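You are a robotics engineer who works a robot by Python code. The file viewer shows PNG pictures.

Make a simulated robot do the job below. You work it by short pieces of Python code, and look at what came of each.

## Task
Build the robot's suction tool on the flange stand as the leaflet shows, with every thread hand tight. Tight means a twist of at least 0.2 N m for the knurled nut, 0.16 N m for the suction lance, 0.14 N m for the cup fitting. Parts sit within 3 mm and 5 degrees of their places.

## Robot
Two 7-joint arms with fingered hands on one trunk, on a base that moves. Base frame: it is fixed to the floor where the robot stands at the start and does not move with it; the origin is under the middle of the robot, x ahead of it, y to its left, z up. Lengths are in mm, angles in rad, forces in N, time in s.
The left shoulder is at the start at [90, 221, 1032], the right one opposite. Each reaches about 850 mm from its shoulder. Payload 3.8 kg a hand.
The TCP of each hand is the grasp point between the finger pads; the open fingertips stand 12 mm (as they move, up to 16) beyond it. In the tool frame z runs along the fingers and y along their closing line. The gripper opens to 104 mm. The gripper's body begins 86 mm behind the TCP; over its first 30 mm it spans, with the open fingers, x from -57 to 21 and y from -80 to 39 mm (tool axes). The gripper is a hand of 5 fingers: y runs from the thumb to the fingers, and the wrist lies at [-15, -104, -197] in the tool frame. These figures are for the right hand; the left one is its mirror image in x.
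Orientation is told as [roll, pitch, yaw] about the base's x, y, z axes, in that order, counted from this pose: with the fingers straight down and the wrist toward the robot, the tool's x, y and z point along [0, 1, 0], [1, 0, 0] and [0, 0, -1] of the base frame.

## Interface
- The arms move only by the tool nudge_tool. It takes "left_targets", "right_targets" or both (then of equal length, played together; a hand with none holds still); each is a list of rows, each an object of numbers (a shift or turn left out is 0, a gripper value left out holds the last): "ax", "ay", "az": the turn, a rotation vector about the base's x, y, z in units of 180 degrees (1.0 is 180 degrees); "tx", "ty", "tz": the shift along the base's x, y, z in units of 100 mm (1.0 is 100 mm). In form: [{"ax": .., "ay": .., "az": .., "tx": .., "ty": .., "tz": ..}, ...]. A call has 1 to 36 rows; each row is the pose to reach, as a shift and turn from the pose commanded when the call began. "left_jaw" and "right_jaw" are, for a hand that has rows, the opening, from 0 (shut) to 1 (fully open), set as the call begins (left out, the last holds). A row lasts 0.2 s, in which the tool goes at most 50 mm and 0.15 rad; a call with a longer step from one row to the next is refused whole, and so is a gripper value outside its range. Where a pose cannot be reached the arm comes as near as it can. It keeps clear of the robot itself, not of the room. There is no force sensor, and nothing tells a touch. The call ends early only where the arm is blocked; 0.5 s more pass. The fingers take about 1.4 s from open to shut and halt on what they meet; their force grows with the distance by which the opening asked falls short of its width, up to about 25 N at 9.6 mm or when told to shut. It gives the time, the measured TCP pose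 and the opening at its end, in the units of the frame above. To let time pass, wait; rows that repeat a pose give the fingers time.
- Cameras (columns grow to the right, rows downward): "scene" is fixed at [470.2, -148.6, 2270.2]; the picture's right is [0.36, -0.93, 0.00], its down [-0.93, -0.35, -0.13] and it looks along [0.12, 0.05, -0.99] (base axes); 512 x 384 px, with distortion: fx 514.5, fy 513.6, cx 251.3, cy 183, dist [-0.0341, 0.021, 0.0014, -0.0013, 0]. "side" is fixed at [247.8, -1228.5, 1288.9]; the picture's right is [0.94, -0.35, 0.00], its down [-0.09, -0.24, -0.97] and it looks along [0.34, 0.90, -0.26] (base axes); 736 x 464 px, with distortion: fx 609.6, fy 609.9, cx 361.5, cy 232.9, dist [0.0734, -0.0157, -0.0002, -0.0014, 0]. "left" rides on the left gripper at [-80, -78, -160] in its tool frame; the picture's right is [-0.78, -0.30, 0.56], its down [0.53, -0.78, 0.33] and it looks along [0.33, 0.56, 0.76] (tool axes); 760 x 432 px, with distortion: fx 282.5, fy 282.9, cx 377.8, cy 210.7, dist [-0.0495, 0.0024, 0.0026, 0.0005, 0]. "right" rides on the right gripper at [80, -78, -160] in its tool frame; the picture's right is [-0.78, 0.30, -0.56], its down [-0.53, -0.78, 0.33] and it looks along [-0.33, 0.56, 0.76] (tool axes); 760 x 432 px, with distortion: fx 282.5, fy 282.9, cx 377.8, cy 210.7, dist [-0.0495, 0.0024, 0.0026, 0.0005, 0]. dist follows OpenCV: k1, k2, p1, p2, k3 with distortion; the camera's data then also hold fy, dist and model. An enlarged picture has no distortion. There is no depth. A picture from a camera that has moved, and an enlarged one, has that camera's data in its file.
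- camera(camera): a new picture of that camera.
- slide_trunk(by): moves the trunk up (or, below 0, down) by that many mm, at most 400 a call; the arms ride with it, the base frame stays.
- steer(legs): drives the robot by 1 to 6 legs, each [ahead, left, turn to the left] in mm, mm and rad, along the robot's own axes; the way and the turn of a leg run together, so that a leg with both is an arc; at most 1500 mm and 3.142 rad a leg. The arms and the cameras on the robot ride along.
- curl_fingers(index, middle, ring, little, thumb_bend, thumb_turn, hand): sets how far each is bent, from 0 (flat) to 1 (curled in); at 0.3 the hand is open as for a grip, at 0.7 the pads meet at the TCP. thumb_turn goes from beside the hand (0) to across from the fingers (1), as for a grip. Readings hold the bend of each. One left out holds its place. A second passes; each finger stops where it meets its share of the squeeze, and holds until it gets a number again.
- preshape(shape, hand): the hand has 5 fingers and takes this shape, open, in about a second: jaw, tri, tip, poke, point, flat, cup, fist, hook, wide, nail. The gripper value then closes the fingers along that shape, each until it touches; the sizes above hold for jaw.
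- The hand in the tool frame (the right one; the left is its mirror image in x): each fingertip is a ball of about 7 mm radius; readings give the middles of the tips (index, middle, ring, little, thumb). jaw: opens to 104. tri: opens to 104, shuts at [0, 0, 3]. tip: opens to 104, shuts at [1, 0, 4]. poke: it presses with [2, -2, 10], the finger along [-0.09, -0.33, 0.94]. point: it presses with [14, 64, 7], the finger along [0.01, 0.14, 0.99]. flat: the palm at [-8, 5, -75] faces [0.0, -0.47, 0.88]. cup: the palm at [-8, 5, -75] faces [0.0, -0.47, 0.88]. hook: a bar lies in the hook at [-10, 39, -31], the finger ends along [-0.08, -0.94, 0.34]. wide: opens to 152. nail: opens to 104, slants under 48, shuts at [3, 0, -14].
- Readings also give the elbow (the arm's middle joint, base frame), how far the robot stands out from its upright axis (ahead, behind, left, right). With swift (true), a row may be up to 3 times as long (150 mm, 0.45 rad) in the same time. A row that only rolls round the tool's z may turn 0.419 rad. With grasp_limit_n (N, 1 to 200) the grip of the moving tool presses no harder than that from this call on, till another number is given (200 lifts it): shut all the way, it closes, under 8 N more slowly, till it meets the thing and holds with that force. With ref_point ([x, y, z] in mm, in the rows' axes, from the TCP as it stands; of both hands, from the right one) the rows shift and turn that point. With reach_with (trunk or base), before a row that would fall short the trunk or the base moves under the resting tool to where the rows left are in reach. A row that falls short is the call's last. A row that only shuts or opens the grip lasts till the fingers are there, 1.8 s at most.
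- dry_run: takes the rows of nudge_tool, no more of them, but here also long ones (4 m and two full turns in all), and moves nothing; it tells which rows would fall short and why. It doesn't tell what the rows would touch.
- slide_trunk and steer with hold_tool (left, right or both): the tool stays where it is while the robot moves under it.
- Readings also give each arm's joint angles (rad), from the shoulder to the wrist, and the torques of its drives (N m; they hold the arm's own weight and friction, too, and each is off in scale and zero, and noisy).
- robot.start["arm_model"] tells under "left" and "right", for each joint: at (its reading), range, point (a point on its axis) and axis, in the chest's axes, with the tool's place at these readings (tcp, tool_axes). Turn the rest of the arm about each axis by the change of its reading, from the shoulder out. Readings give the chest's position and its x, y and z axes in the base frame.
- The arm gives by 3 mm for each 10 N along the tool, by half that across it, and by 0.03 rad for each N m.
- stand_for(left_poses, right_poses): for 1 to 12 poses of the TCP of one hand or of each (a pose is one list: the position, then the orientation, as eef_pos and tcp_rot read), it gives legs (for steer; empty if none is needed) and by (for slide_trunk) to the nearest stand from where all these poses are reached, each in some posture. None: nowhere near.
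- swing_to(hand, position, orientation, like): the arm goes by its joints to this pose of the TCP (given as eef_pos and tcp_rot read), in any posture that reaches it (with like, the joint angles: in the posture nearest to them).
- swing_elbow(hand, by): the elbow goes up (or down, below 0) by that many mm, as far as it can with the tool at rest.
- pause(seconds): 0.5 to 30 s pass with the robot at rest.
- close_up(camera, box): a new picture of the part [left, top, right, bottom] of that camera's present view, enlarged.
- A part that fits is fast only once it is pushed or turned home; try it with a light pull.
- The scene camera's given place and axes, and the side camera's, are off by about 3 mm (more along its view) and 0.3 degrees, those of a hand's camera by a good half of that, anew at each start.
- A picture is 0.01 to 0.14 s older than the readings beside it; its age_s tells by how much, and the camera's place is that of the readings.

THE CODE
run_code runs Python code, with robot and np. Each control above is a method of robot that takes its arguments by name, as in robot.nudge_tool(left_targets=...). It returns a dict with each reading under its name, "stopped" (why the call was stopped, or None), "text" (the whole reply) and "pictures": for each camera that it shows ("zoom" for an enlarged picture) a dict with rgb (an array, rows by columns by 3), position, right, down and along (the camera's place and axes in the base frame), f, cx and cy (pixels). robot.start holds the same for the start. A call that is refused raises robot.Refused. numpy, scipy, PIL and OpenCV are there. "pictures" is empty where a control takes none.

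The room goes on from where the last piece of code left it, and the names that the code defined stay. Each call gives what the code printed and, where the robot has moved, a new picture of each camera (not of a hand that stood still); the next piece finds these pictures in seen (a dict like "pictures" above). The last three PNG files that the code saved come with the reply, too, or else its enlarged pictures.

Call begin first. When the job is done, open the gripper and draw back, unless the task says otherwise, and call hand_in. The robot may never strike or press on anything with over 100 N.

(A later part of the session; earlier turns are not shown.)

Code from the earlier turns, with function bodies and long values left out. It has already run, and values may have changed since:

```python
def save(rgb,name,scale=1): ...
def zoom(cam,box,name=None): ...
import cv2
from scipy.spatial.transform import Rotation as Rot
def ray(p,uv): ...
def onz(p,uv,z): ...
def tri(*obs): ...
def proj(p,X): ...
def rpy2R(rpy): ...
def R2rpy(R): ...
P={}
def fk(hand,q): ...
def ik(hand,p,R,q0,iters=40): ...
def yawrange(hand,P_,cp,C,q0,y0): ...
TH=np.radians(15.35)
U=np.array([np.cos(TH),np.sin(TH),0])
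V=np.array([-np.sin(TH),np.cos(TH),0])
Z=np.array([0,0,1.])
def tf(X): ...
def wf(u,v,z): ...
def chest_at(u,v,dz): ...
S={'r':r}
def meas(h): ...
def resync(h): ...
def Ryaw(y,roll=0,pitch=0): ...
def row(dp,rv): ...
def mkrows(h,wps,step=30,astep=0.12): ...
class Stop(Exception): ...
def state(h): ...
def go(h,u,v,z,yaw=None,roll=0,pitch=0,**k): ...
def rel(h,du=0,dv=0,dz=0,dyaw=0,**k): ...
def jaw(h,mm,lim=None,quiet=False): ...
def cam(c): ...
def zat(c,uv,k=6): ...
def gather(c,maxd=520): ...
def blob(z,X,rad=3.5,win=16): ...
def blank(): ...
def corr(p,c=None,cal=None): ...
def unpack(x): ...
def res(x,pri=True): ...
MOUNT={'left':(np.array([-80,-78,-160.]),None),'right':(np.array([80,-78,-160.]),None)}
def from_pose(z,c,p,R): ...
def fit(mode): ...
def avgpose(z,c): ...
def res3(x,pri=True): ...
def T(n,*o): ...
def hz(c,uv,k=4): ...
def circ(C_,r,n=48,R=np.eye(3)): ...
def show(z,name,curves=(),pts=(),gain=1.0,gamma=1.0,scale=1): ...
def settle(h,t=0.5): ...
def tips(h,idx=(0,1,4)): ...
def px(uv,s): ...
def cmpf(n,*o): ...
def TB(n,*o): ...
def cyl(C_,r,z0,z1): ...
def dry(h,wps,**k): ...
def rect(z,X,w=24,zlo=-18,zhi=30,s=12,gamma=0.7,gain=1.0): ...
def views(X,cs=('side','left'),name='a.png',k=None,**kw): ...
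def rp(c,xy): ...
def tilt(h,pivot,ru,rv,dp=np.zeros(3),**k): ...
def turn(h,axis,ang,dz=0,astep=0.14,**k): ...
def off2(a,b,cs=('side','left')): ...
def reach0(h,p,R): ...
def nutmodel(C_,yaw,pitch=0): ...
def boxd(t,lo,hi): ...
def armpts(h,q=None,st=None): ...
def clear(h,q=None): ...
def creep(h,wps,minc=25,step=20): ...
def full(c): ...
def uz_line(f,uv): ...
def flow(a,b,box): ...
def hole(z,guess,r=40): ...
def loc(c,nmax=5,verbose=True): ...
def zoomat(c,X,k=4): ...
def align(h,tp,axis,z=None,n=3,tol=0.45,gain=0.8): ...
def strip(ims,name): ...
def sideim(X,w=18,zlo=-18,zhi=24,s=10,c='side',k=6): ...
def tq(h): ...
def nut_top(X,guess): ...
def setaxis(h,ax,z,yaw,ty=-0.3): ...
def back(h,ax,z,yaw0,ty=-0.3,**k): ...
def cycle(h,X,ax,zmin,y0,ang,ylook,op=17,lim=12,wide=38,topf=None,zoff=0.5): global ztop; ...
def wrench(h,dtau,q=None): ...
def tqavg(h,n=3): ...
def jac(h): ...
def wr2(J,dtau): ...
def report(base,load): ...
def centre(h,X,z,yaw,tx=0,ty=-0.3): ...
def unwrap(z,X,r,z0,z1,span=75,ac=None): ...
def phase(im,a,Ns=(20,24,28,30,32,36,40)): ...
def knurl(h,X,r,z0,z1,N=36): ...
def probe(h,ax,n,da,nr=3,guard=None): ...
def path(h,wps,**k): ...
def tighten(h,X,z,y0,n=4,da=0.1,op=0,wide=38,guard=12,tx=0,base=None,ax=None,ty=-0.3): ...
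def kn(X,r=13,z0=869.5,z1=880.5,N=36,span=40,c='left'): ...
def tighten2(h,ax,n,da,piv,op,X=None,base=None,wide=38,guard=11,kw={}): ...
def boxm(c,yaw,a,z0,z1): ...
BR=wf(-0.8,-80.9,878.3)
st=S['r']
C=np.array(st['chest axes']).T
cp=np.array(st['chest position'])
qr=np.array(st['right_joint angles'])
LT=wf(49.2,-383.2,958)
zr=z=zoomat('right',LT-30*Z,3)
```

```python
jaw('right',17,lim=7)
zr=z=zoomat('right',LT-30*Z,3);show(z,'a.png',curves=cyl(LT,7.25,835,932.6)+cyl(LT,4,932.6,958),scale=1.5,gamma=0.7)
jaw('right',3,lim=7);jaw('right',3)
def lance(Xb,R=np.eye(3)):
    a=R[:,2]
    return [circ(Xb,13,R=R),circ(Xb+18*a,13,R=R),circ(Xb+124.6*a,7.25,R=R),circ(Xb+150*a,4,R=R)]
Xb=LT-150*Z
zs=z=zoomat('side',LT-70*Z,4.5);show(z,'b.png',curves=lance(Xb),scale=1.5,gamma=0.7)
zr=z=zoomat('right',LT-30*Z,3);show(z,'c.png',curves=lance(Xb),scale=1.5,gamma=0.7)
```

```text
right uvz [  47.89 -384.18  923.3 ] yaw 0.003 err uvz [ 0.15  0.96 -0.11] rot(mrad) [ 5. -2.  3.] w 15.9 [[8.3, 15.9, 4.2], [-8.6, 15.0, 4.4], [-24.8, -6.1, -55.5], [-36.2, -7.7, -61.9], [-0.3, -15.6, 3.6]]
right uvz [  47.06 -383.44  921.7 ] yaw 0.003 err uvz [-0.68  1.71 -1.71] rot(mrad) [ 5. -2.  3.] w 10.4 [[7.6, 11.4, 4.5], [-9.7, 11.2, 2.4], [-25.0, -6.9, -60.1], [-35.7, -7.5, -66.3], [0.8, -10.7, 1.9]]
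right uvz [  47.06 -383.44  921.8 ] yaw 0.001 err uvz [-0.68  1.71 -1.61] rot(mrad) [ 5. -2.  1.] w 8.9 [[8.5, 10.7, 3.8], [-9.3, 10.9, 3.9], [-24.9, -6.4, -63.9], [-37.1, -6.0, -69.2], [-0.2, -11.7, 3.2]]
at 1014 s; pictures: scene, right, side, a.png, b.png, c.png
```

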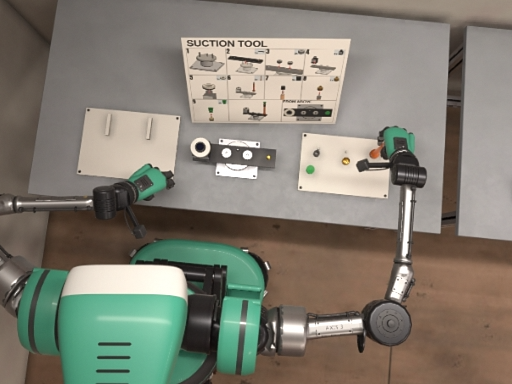

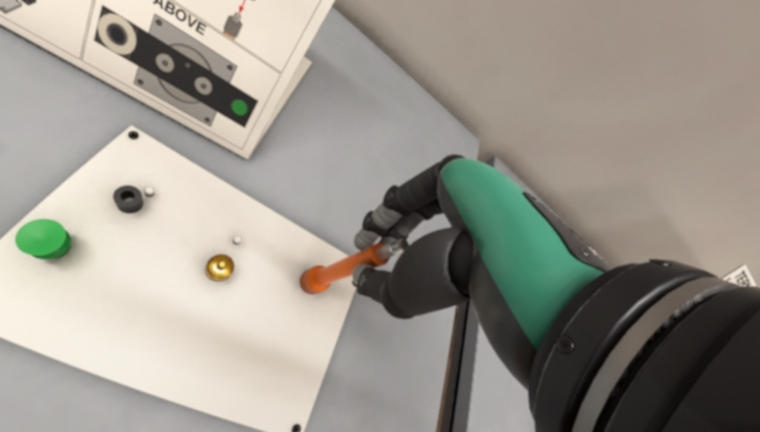

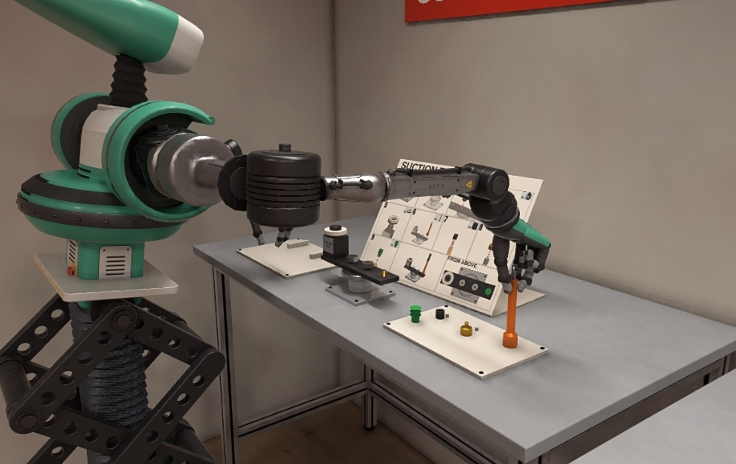

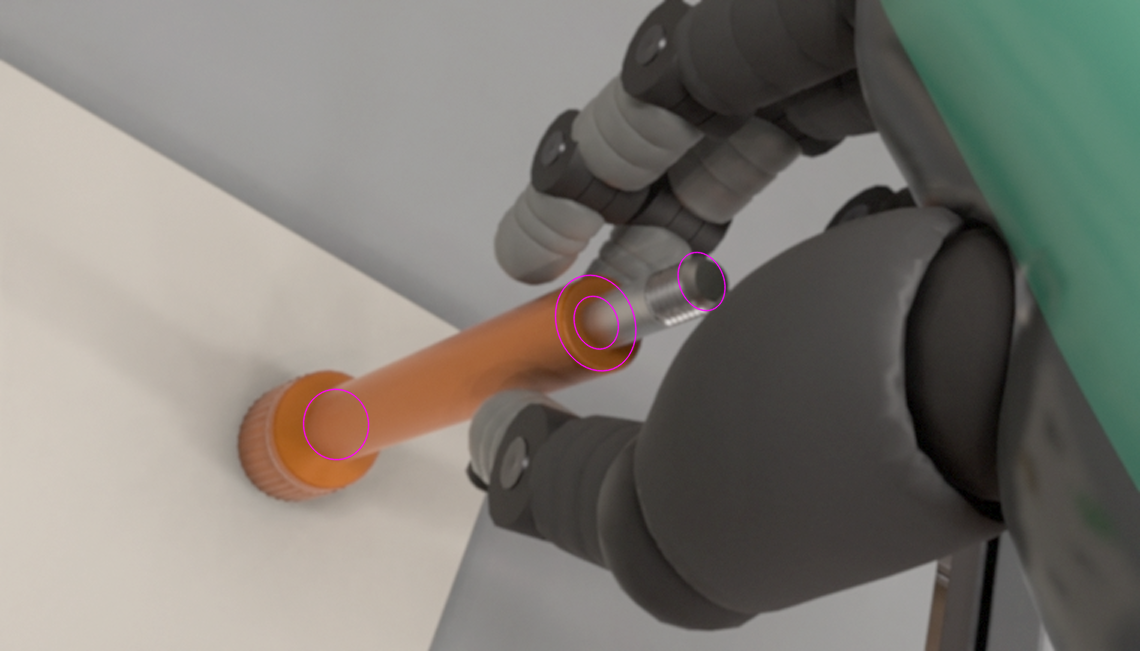

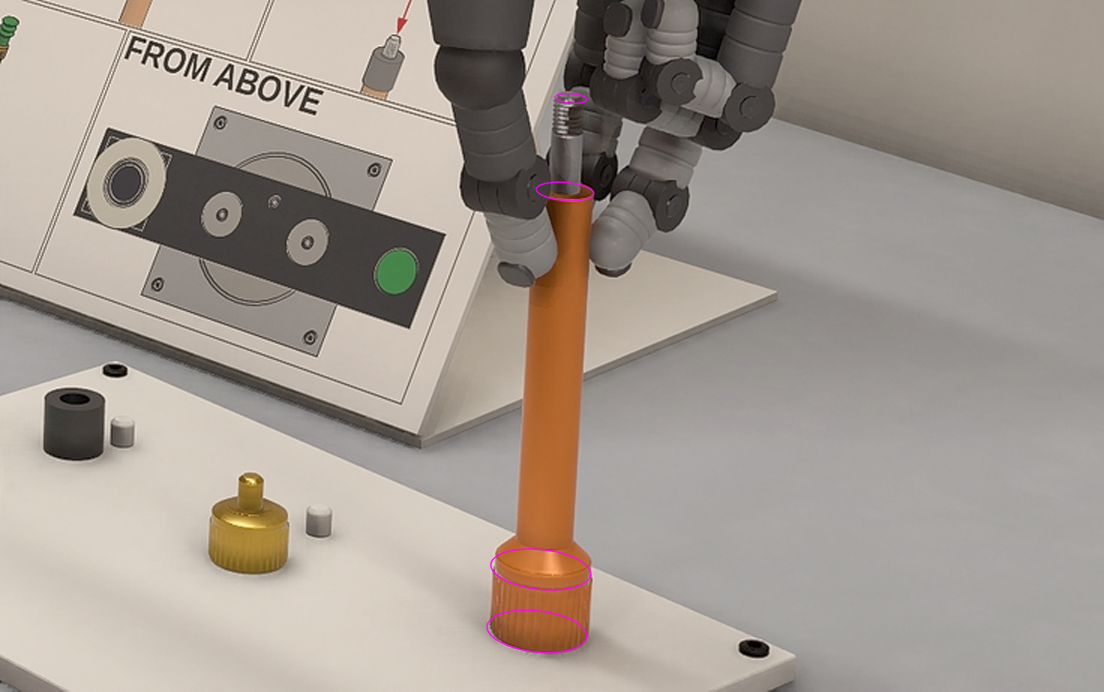

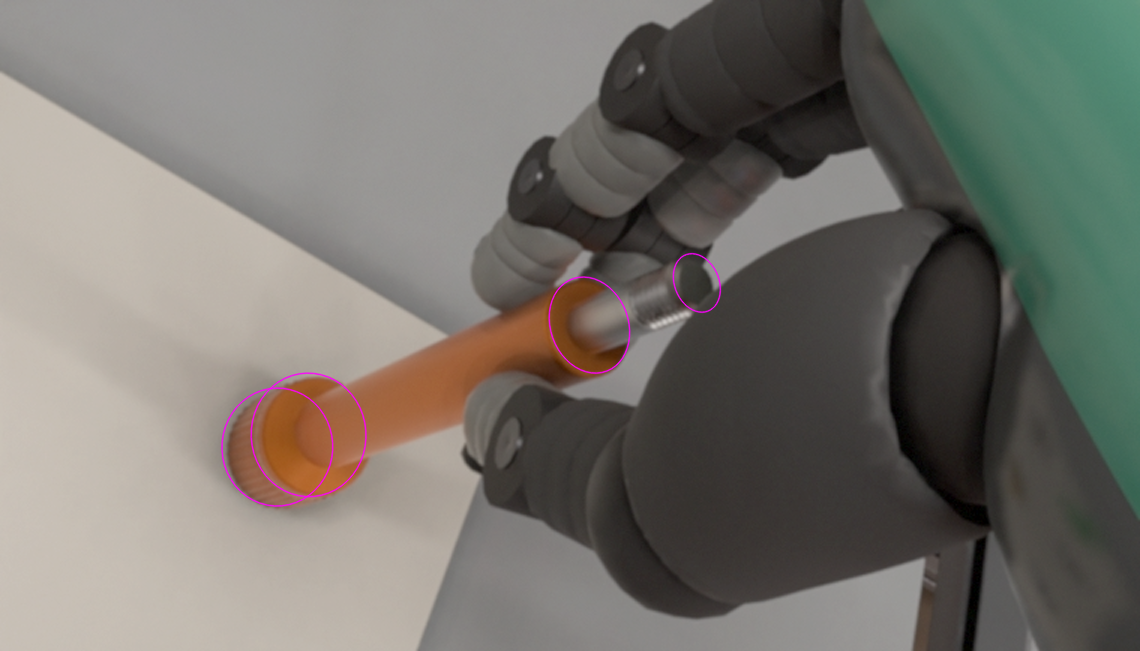

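```python
hp0=loc('right')
LB=hp0[1].T@(wf(49.3,-383.6,808)-hp0[0]);print(LB)
rel('right',dz=6,step=2,hold=2)
hp=loc('right');Xb=hp[0]+hp[1]@LB
zs=z=zoomat('side',LT-70*Z,4.5);show(z,'b.png',curves=lance(Xb),scale=1.5,gamma=0.7)
zr=z=zoomat('right',LT-30*Z,3);show(z,'c.png',curves=lance(Xb),scale=1.5,gamma=0.7)
print(S['r']['right_fingertips'])
```

```text
loc right ['rFL'] rms 0.01 tcp [  47.75 -382.86  922.31] vs cmd [ 0.01  2.28 -1.1 ]
[ -1.38   1.28 114.3 ]
right uvz [  46.74 -383.87  929.9 ] yaw 0.003 err uvz [-1.    1.28  0.49] rot(mrad) [ 5. -4.  3.] w 8.3
loc right ['rFL'] rms 0.01 tcp [  47.74 -383.12  929.62] vs cmd [-0.    2.02  0.21]
[[8.5, 10.7, 3.8], [-9.3, 10.9, 3.9], [-24.5, -5.0, -65.3], [-37.2, -5.8, -70.0], [-0.2, -11.7, 3.2]]
at 1016 s; pictures: scene, right, side, b.png, c.png
```

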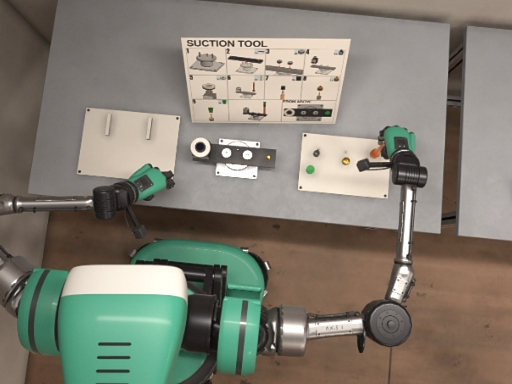

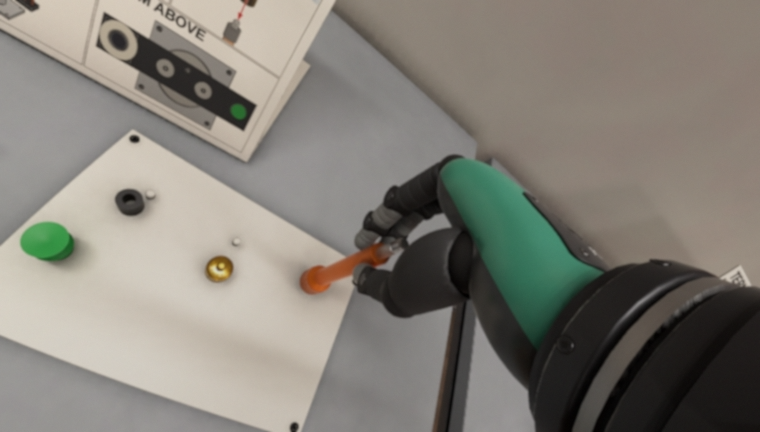

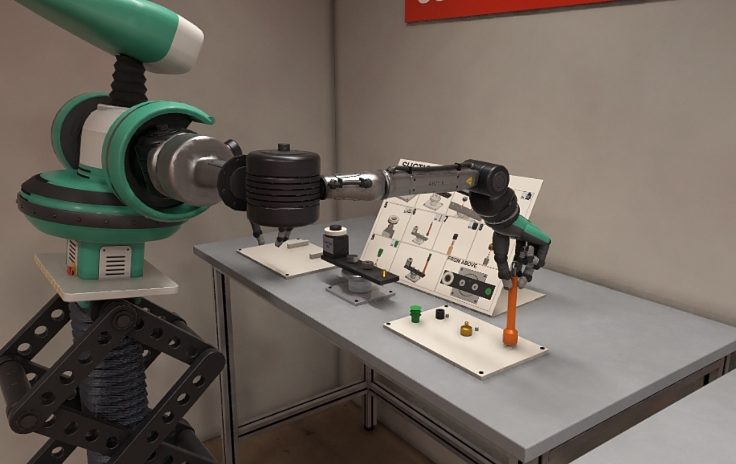

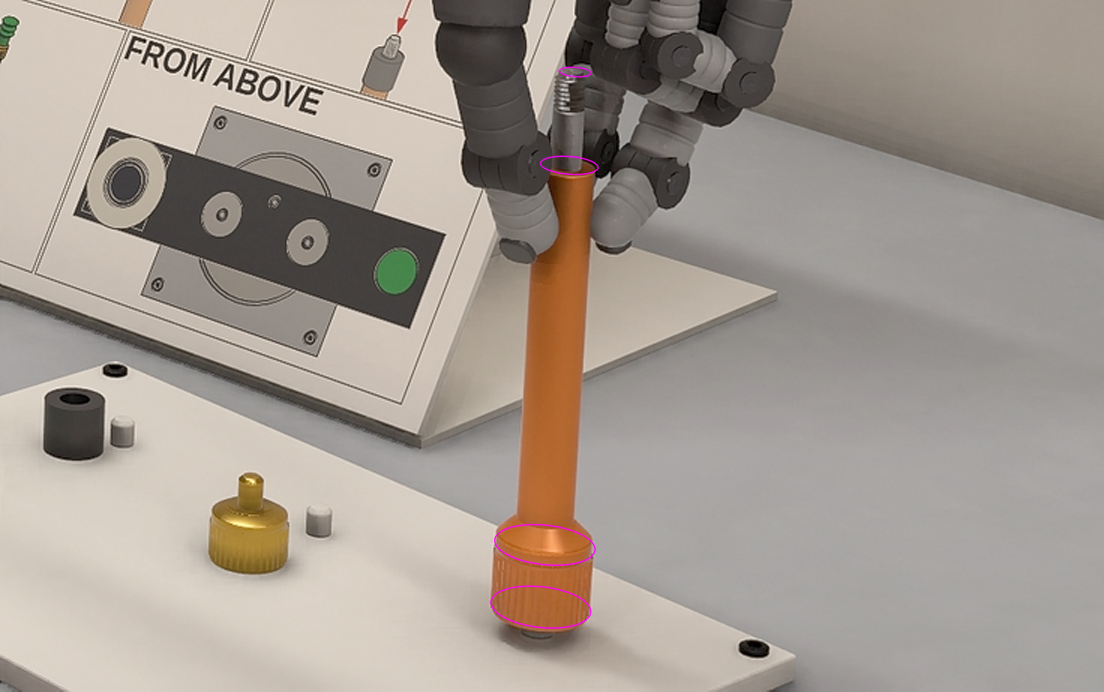

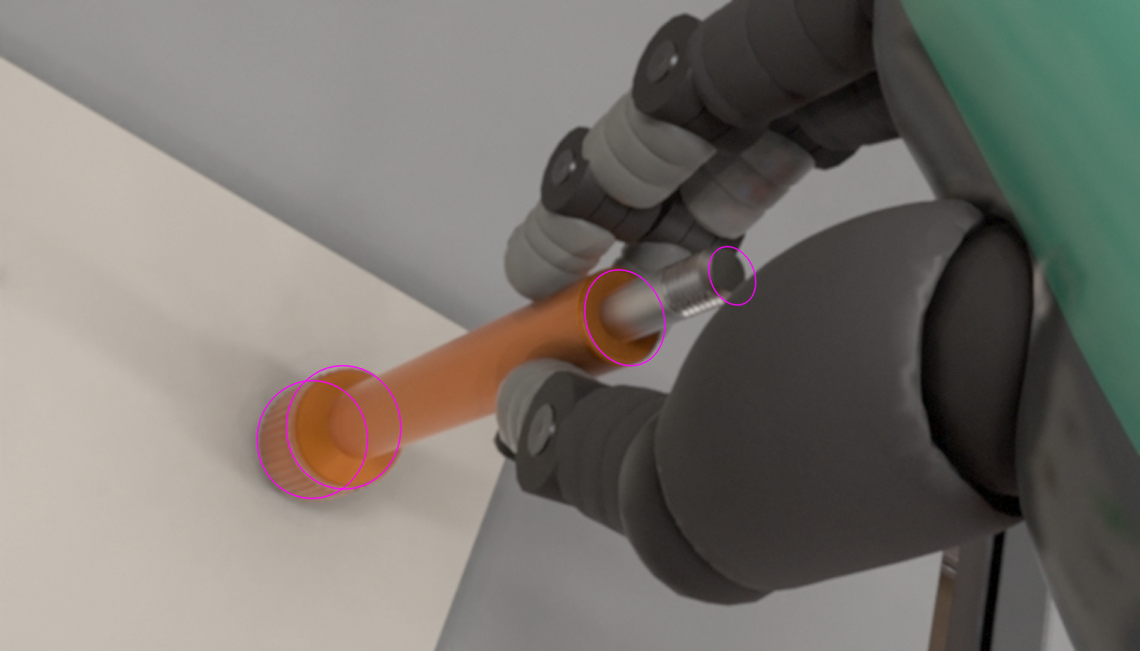

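```python
rel('right',dz=14,step=3,hold=2)
hp=loc('right');Xb=hp[0]+hp[1]@LB
zs=z=zoomat('side',LT-60*Z,4.5);show(z,'b.png',curves=lance(Xb),scale=1.5,gamma=0.7)
zr=z=zoomat('right',LT-20*Z,3);show(z,'c.png',curves=lance(Xb),scale=1.5,gamma=0.7)
print(S['r']['right_fingertips'])
```

```text
right uvz [  45.88 -383.94  942.6 ] yaw 0.001 err uvz [-1.85  1.2  -0.81] rot(mrad) [ 5. -2.  1.] w 9.5
loc right ['rFL'] rms 0.0 tcp [  47.18 -383.19  942.37] vs cmd [-0.56  1.95 -1.03]
[[8.5, 10.7, 3.8], [-9.3, 10.9, 3.9], [-24.5, -5.0, -65.3], [-37.2, -5.8, -70.0], [-0.2, -11.0, 2.7]]
at 1017 s; pictures: scene, right, side, b.png, c.png
```

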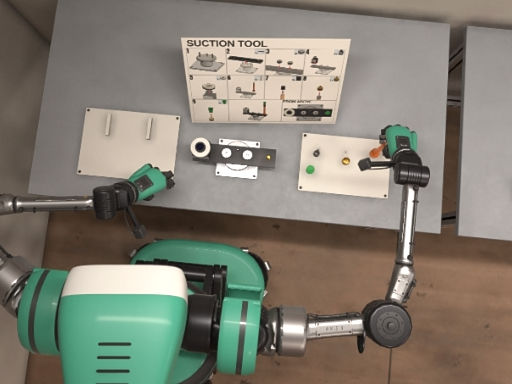

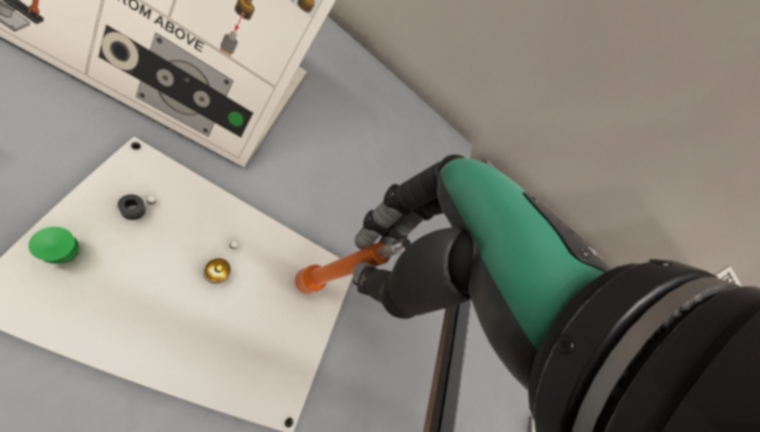

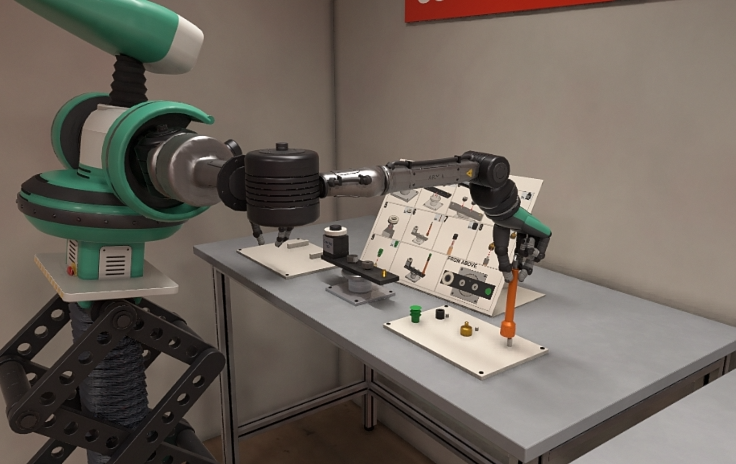

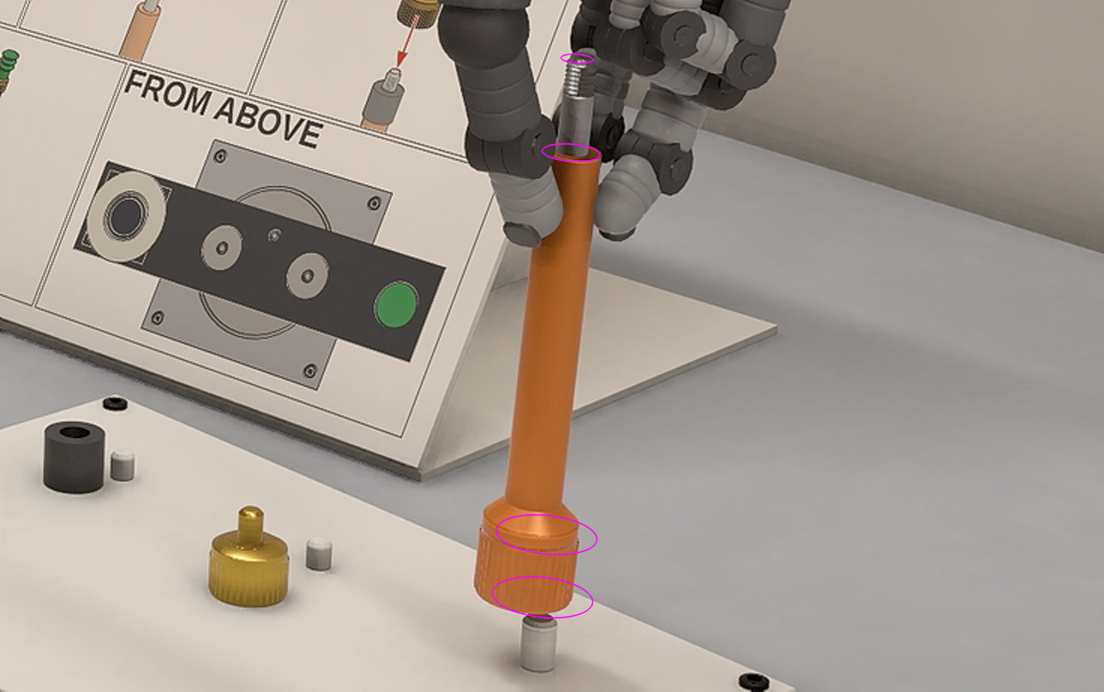

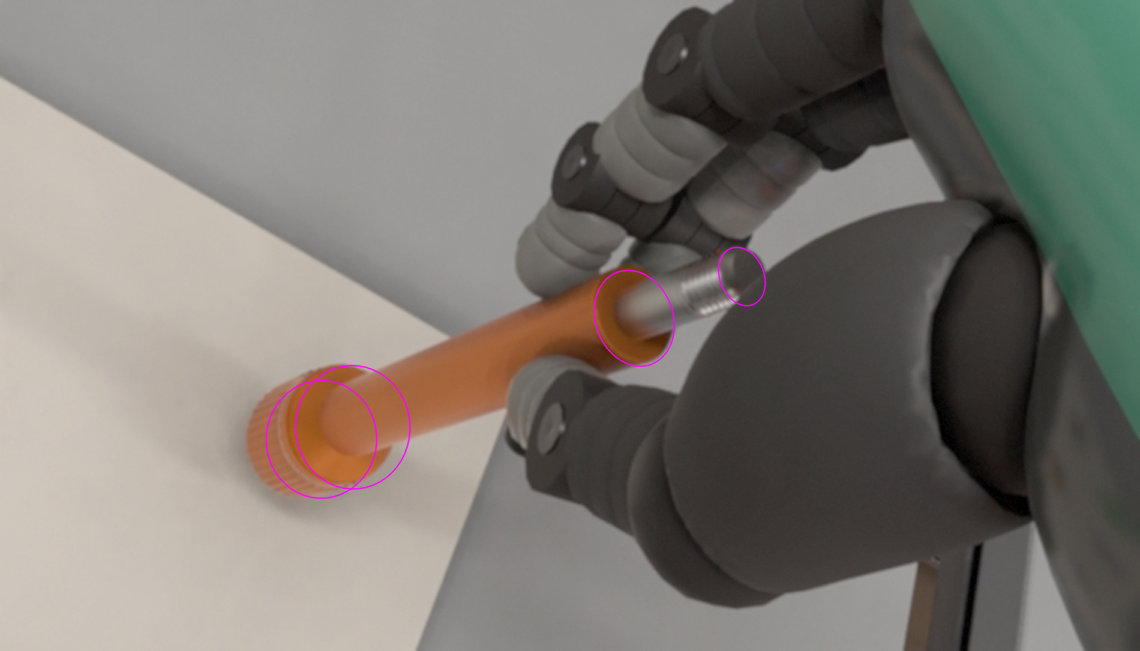

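```python
S['r']=robot.pause(seconds=2)
zr=z=zoomat('right',LT-20*Z,3);show(z,'a.png',curves=lance(Xb),scale=1.5,gamma=0.7)
path('right',[(wf(47,-384,1010),Ryaw(0))],step=10)
path('right',[(wf(-2,-81,1010),Ryaw(0))],step=12,hold=2)
print(S['r']['right_joint angles'],clear('right'))
hp=loc('right');Xb=hp[0]+hp[1]@LB
zr=z=zoomat('right',Xb+130*Z,3);show(z,'b.png',curves=lance(Xb),scale=1.5,gamma=0.7)
loc('left')
views(BR,cs=('side','left'),name='c.png',w=24,zlo=-16,zhi=60,s=10,k={'side':6,'left':4})
```

```text
right uvz [  46.64 -382.7  1010.1 ] yaw 0.001 err uvz [-0.36  1.3   0.1 ] rot(mrad) [ 5. -2.  1.] w 8.6
right uvz [  -2.81  -79.7  1009.9 ] yaw 0.003 err uvz [-0.81  1.3  -0.1 ] rot(mrad) [2. 0. 3.] w 7.8
[2.011, 1.293, -1.689, 2.239, 1.204, -1.279, 1.005] sh [-426.  -71. 1148.] el [-322. -344. 1177.] wr [-108.  -96. 1209.] {'upper': 353, 'elbow': 333, 'fore': 356, 'wrist': 353, 'hand': 161, 'cam': 341}
loc right ['sNR', 'sNL', 'rNL', 'lFR'] rms 0.01 tcp [  -2.45  -78.93 1009.96] vs cmd [-0.45  2.07 -0.04]
loc left ['lNR', 'sNL', 'sNR', 'lFL'] rms 0.02 tcp [-120.47  201.27  899.15] vs cmd [-0.47  1.27 -0.85]
at 1027 s; pictures: scene, right, side, a.png, b.png, c.png
```

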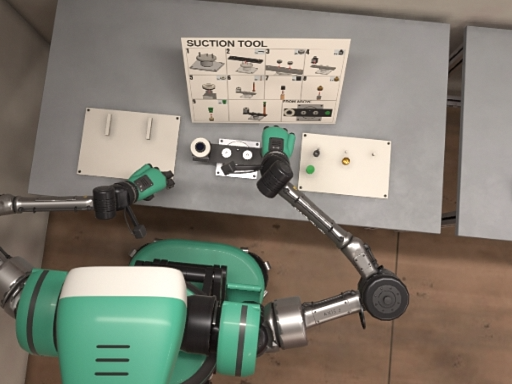

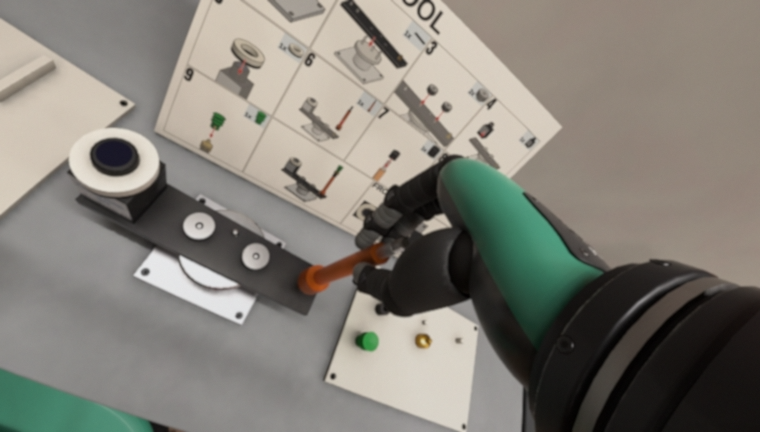

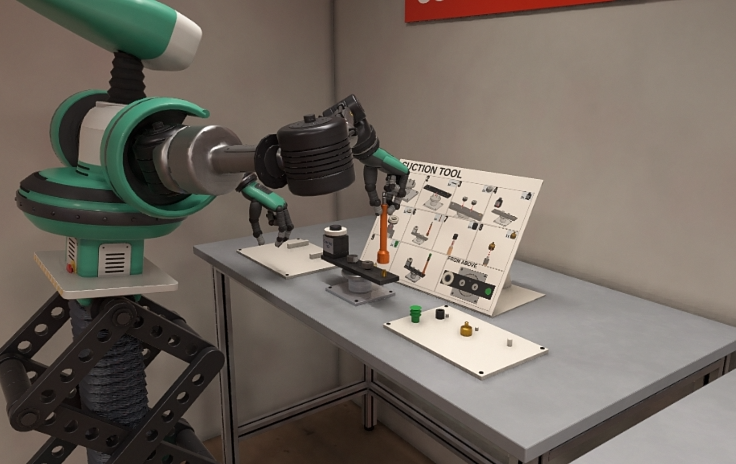

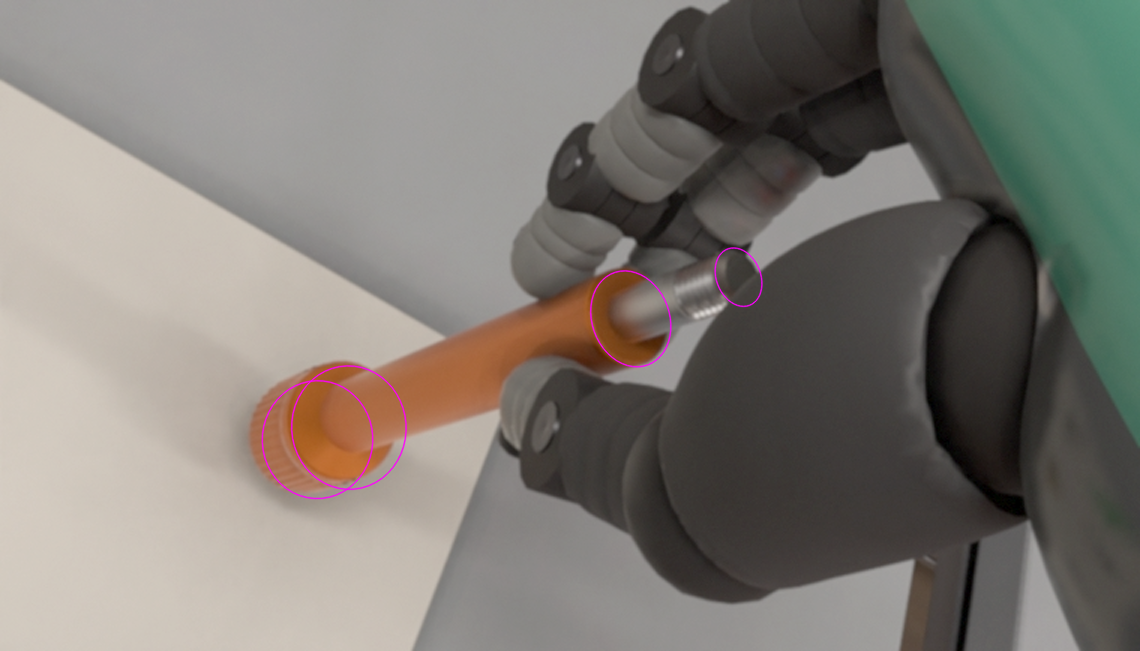

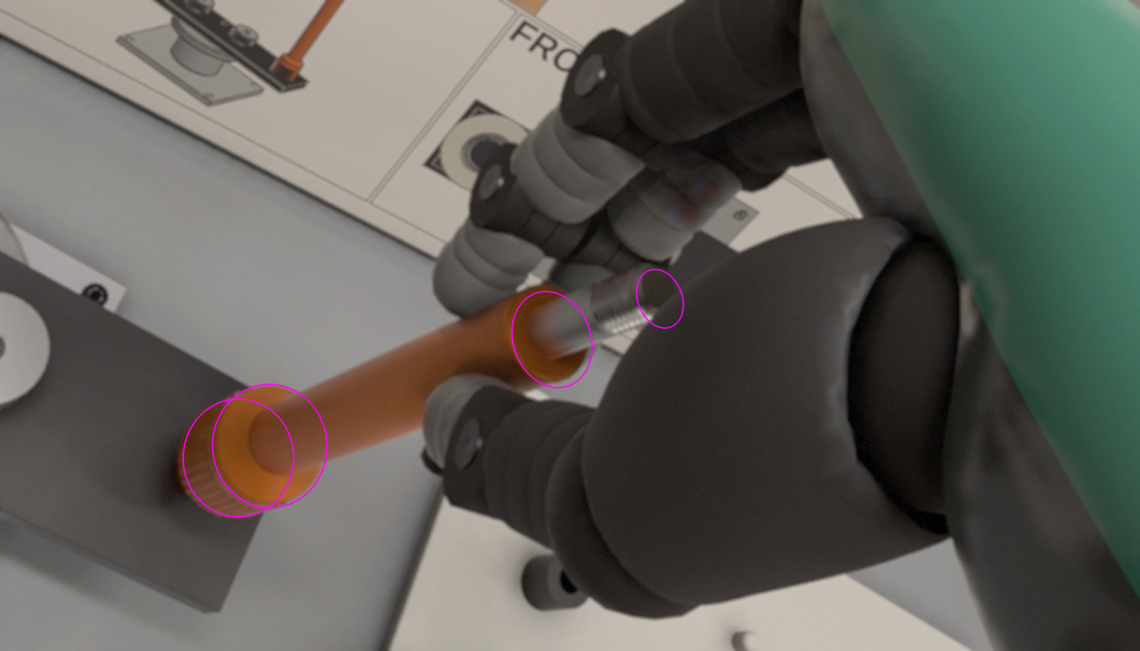

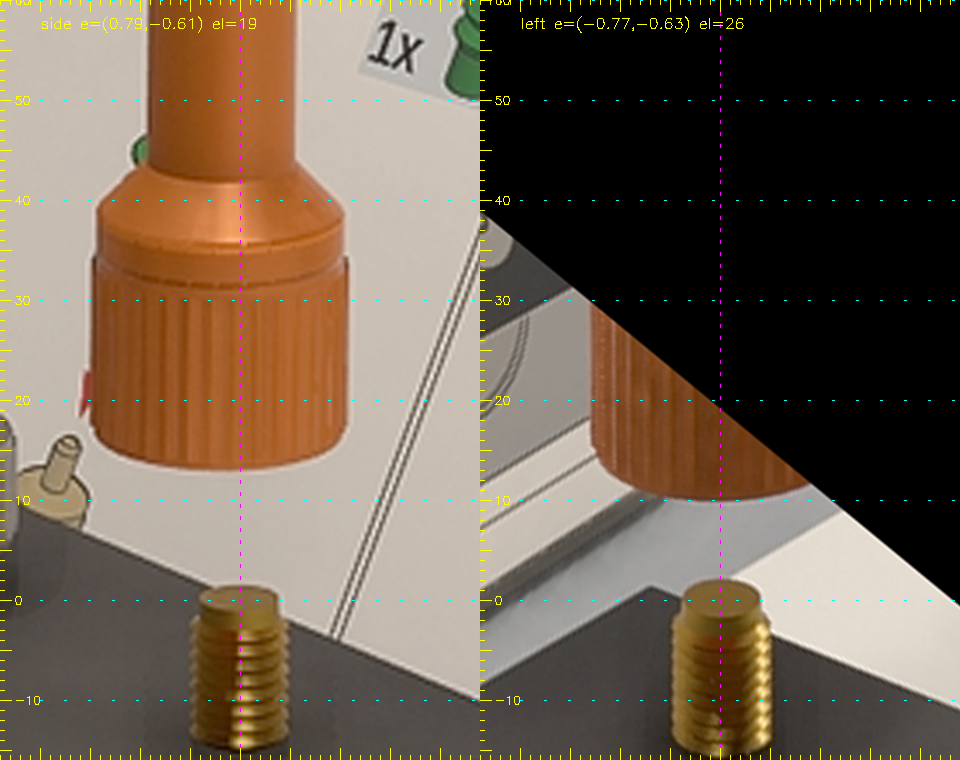

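```python
def obs_pose(campos,yaw,up):
    R0=Ryaw(yaw);d=BR-campos;d[2]=0;d/=np.linalg.norm(d);e=np.cross(d,Z)
    R=Rot.from_rotvec(e*up).as_matrix()@R0
    return campos-R@MOUNT['left'][0],R
ql=np.array(S['r']['left_joint angles']);C=np.array(S['r']['chest axes']).T;cp=np.array(S['r']['chest position'])
print(ql,MOUNT['left'])
for cpos in [(-232,200,1060),(-250,170,1040)]:
  for yaw in (-0.8,-1.1):
    for up in (0.3,0.45):
        p,R=obs_pose(wf(*cpos),yaw,up)
        ax_=[R@np.array(a) for a in ([-0.78,-0.30,0.56],[0.53,-0.78,0.33],[0.33,0.56,0.76])]
        pr=lambda X:np.round([377.8+282.5*((X-wf(*cpos))@ax_[0])/((X-wf(*cpos))@ax_[2]),210.7+282.5*((X-wf(*cpos))@ax_[1])/((X-wf(*cpos))@ax_[2])])
        q,ok=ik('left',C.T@(p-cp),C.T@R,ql)
        print(cpos,yaw,up,tf(p).round(),pr(BR-14*Z),pr(BR+190*Z),ok,q.round(2),clear('left',q))
```

```text
[ 1.59  1.04 -1.66  2.47  0.94 -1.    0.79] (array([ -80.,  -78., -160.]), array([[-0.78,  0.53,  0.33],
       [-0.3 , -0.78,  0.56],
       [ 0.56,  0.33,  0.76]]))
(-232, 200, 1060) -0.8 0.3 [-92. 166. 928.] [450. 105.] [349. -64.] False [ 1.46  1.05 -1.58  2.46  0.65 -0.8   0.92] sh [-426.  371. 1148.] el [-261.  610. 1106.] wr [-182.  291. 1085.] {'upper': 174, 'elbow': 154, 'fore': 189, 'wrist': 230, 'hand': 76, 'cam': 237}
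(-232, 200, 1060) -0.8 0.45 [-81. 152. 947.] [474. 145.] [384.  -5.] False [ 1.38  1.06 -1.52  2.46  0.46 -0.7   1.02] sh [-426.  371. 1148.] el [-267.  612. 1095.] wr [-183.  294. 1078.] {'upper': 172, 'elbow': 152, 'fore': 187, 'wrist': 223, 'hand': 95, 'cam': 236}
(-232, 200, 1060) -1.1 0.3 [-98. 133. 935.] [400. 147.] [275.  23.] True [ 1.57  0.97 -1.64  2.4   0.86 -0.67  0.58] sh [-426.  371. 1148.] el [-238.  595. 1120.] wr [-166.  275. 1094.] {'upper': 189, 'elbow': 169, 'fore': 204, 'wrist': 239, 'hand': 84, 'cam': 238}
(-232, 200, 1060) -1.1 0.45 [-87. 120. 957.] [431. 178.] [317.  65.] True [ 1.52  0.99 -1.6   2.41  0.68 -0.58  0.68] sh [-426.  371. 1148.] el [-244.  599. 1112.] wr [-169.  279. 1091.] {'upper': 186, 'elbow': 166, 'fore': 201, 'wrist': 236, 'hand': 106, 'cam': 238}
(-250, 170, 1040) -0.8 0.3 [-107.  139.  910.] [427. 110.] [307. -59.] False [ 1.41  0.92 -1.61  2.46  0.47 -0.91  1.03] sh [-426.  371. 1148.] el [-235.  586. 1088.] wr [-200.  260. 1067.] {'upper': 198, 'elbow': 178, 'fore': 213, 'wrist': 214, 'hand': 58, 'cam': 222}
(-250, 170, 1040) -0.8 0.45 [-95. 126. 930.] [453. 147.] [348.  -2.] False [ 1.33  0.94 -1.56  2.46  0.29 -0.84  1.1 ] sh [-426.  371. 1148.] el [-243.  589. 1075.] wr [-201.  262. 1061.] {'upper': 196, 'elbow': 176, 'fore': 211, 'wrist': 208, 'hand': 77, 'cam': 221}
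(-250, 170, 1040) -1.1 0.3 [-113.  106.  916.] [380. 155.] [238.  33.] True [ 1.53  0.85 -1.67  2.4   0.66 -0.76  0.74] sh [-426.  371. 1148.] el [-215.  571. 1106.] wr [-185.  245. 1077.] {'upper': 213, 'elbow': 193, 'fore': 228, 'wrist': 222, 'hand': 66, 'cam': 225}
(-250, 170, 1040) -1.1 0.45 [-101.   94.  939.] [412. 184.] [284.  73.] True [ 1.47  0.87 -1.63  2.42  0.47 -0.7   0.82] sh [-426.  371. 1148.] el [-221.  575. 1097.] wr [-189.  248. 1075.] {'upper': 209, 'elbow': 189, 'fore': 224, 'wrist': 221, 'hand': 88, 'cam': 225}
at 1027 s; pictures: none, as the robot has not moved
```

```python
OBS=obs_pose(wf(-238,205,1062),-1.1,0.45)
wps=[(wf(-125,190,950),Ryaw(-0.95)),OBS]
dry('left',wps);path('left',wps,step=20)
hp=loc('left')
views(BR,cs=('side','left'),name='c.png',w=24,zlo=-16,zhi=130,s=6,k={'side':4.5,'left':3})
views(BR,cs=('side','left'),name='b.png',w=24,zlo=-16,zhi=50,s=10,k={'side':6,'left':6})
```

```text
every row is in reach
left fingertips at the last pose, as now bent (base frame): [[582.0, 56.0, 962.0], [595.0, 68.0, 964.0], [569.0, 113.0, 1007.0], [574.0, 123.0, 1014.0], [564.0, 91.0, 946.0]]
left uvz [-93.53 126.26 958.5 ] yaw -1.130 err uvz [-0.69  0.87 -0.18] rot(mrad) [-3. -3. -6.] w 24.1
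loc left ['sNL', 'sNR', 'lFR', 'rNL', 'rNR'] rms 0.03 tcp [-93.83 126.24 959.59] vs cmd [-0.99  0.85  0.91]
at 1029 s; pictures: scene, left, side, c.png, b.png
```

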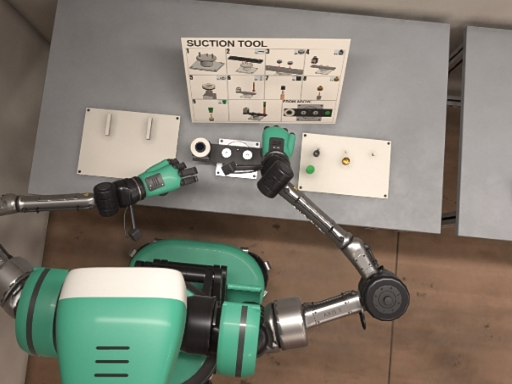

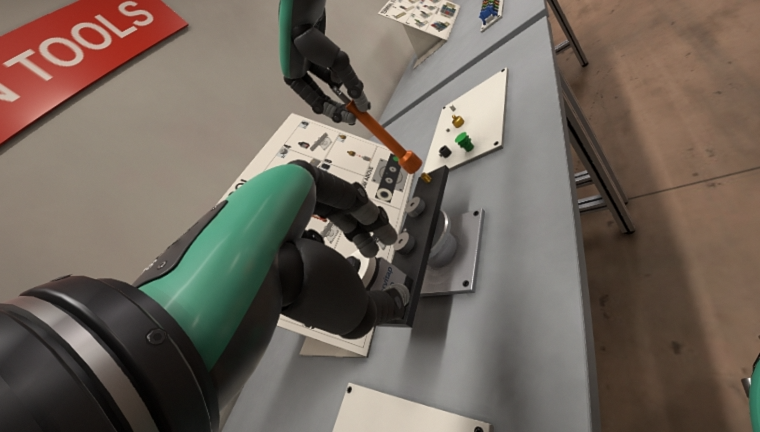

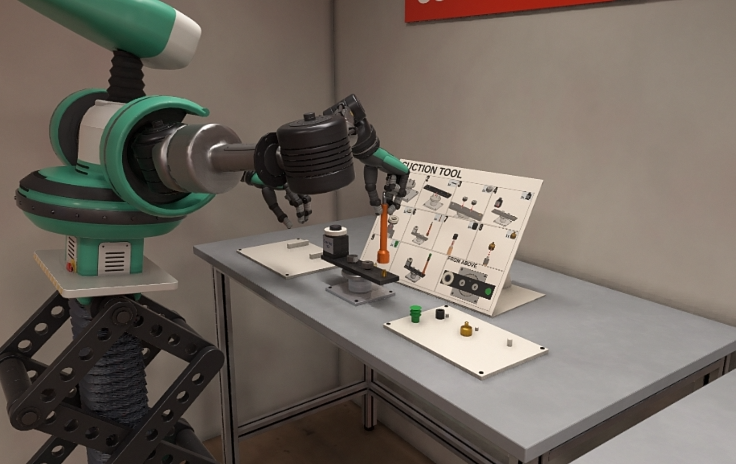

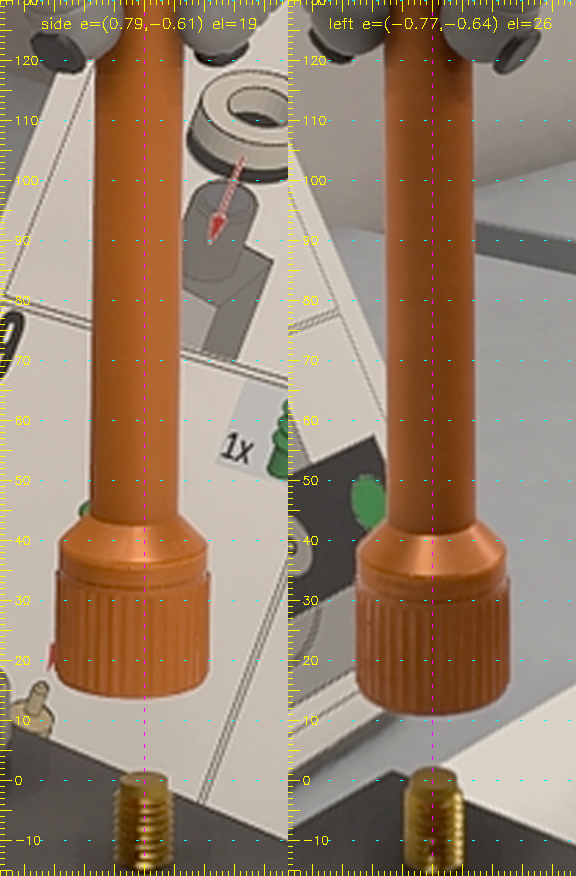

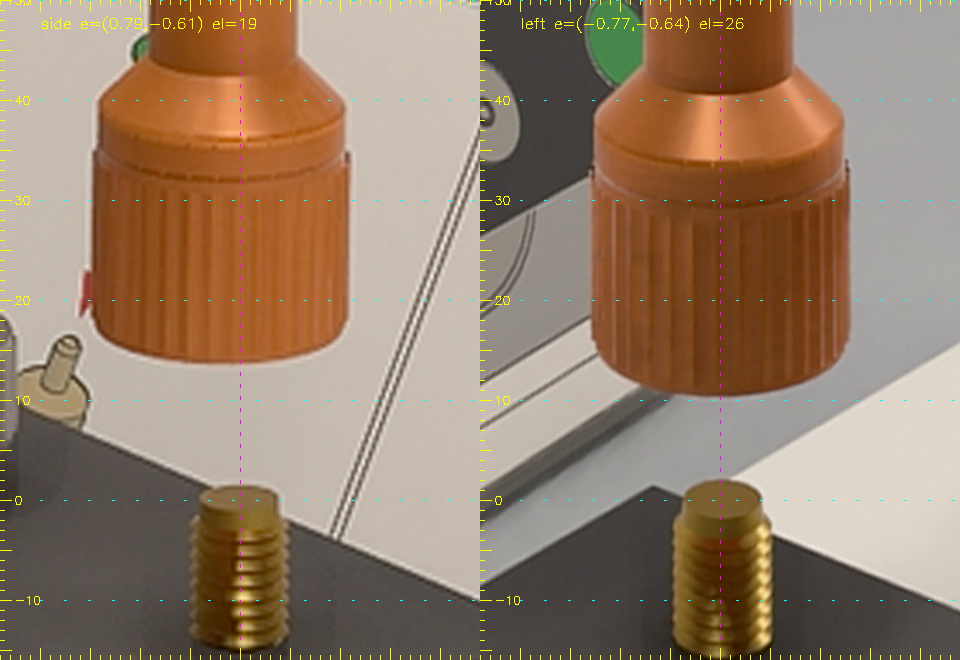

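```python
def rraw(z,X,w,zlo,zhi,s):
    X=np.array(X,float);d=X-z['position'];dh=np.array([d[0],d[1],0]);dh/=np.linalg.norm(dh)
    e=np.array([dh[1],-dh[0],0])
    xs=np.arange(-w*s,w*s)/s;ys=np.arange(zhi*s,zlo*s,-1)/s
    G=X+xs[None,:,None]*e+ys[:,None,None]*Z-z['position']
    dd=G@z['along'];mx=z['cx']+z['f']*(G@z['right'])/dd;my=z['cy']+z['f']*(G@z['down'])/dd
    return cv2.remap(z['rgb'],mx.astype(np.float32),my.astype(np.float32),cv2.INTER_CUBIC).astype(float),xs,ys,e,-d[2]/np.hypot(d[0],d[1])
def lance_axis(zb,verbose=True):
    E=[];b0=[];sl=[];zz=[]
    for c,k in(('side',5),('left',3.5)):
        z=zoomat(c,BR+(zb-BR[2]+45)*Z,k)
        im,xs,ys,e,tn=rraw(z,np.array([BR[0],BR[1],zb]),24,-14,95,8)
        m=((im[...,0]-im[...,1])/(im[...,0]+10)>0.33)&(im[...,0]>35)&((im[...,0]-im[...,2])/(im[...,0]+10)>0.5)
        n,lab,stt,_=cv2.connectedComponentsWithStats(cv2.morphologyEx(m.astype(np.uint8),cv2.MORPH_CLOSE,np.ones((5,5),np.uint8)))
        m=lab==1+np.argmax(stt[1:,4])
        rows=[(y,(xs[r].min()+xs[r].max())/2,np.ptp(xs[r])) for y,r in zip(ys,m) if r.any()]
        a=np.array(rows);g=a[((a[:,0]>35)&(a[:,0]<90)&(abs(a[:,2]-14.6)<1.2))|((a[:,0]>3)&(a[:,0]<15)&(abs(a[:,2]-25.6)<1.2))]
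        p=np.polyfit(g[:,0],g[:,1],1);E.append([e@U,e@V]);b0.append(p[1]);sl.append(p[0])
        cols=abs(xs-p[1])<9;cols&=abs(xs-p[1])>6
        yb=np.median([ys[m[:,i]].min()+tn*np.sqrt(12.6**2-(xs[i]-p[1])**2) for i in np.where(cols)[0]]);zz.append(zb+yb)
    o=np.linalg.solve(E,b0);s=np.linalg.solve(E,sl)
    if verbose: print('lance base off',o.round(2),'lean',s.round(4),'bottom z',np.round(zz,2))
    return o,s,np.array(zz)
o,s,zz=lance_axis(896)
for i in range(3):
    zb=zz.mean()
    piv=BR+o[0]*U+o[1]*V;piv[2]=zb
    tilt('right',piv,0.7*s[1] if i==0 else 0,-0.7*s[0] if i==0 else 0,dp=-0.85*(o[0]*U+o[1]*V)+(882-zb)*Z,hold=2,step=6)
    o,s,zz=lance_axis(882)
    if np.linalg.norm(o)<0.4: break
views(BR,cs=('side','left'),name='b.png',w=24,zlo=-16,zhi=40,s=10,k={'side':6,'left':6})
```

```text
lance base off [-1.52  1.63] lean [ 0.01 -0.  ] bottom z [896.09 894.81]
right uvz [ -2.79 -80.74 995.8 ] yaw 0.003 err uvz [-1.04  1.25 -0.75] rot(mrad) [-2.  0.  3.] w 7.8
lance base off [-1.7   0.09] lean [0.01 0.01] bottom z [881.34 880.28]
right uvz [ -1.73 -81.03 997.2 ] yaw 0.001 err uvz [-1.42  1.03 -0.54] rot(mrad) [-2. -2.  1.] w 7.8
lance base off [-0.33 -0.7 ] lean [0.01 0.  ] bottom z [883.03 882.85]
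right uvz [  0.18 -80.11 995.7 ] yaw 0.001 err uvz [ 0.21  1.37 -1.1 ] rot(mrad) [-2.  0.  1.] w 7.8
lance base off [ 1.5  -0.42] lean [0.01 0.01] bottom z [881.93 881.71]
at 1031 s; pictures: scene, right, side, b.png
```

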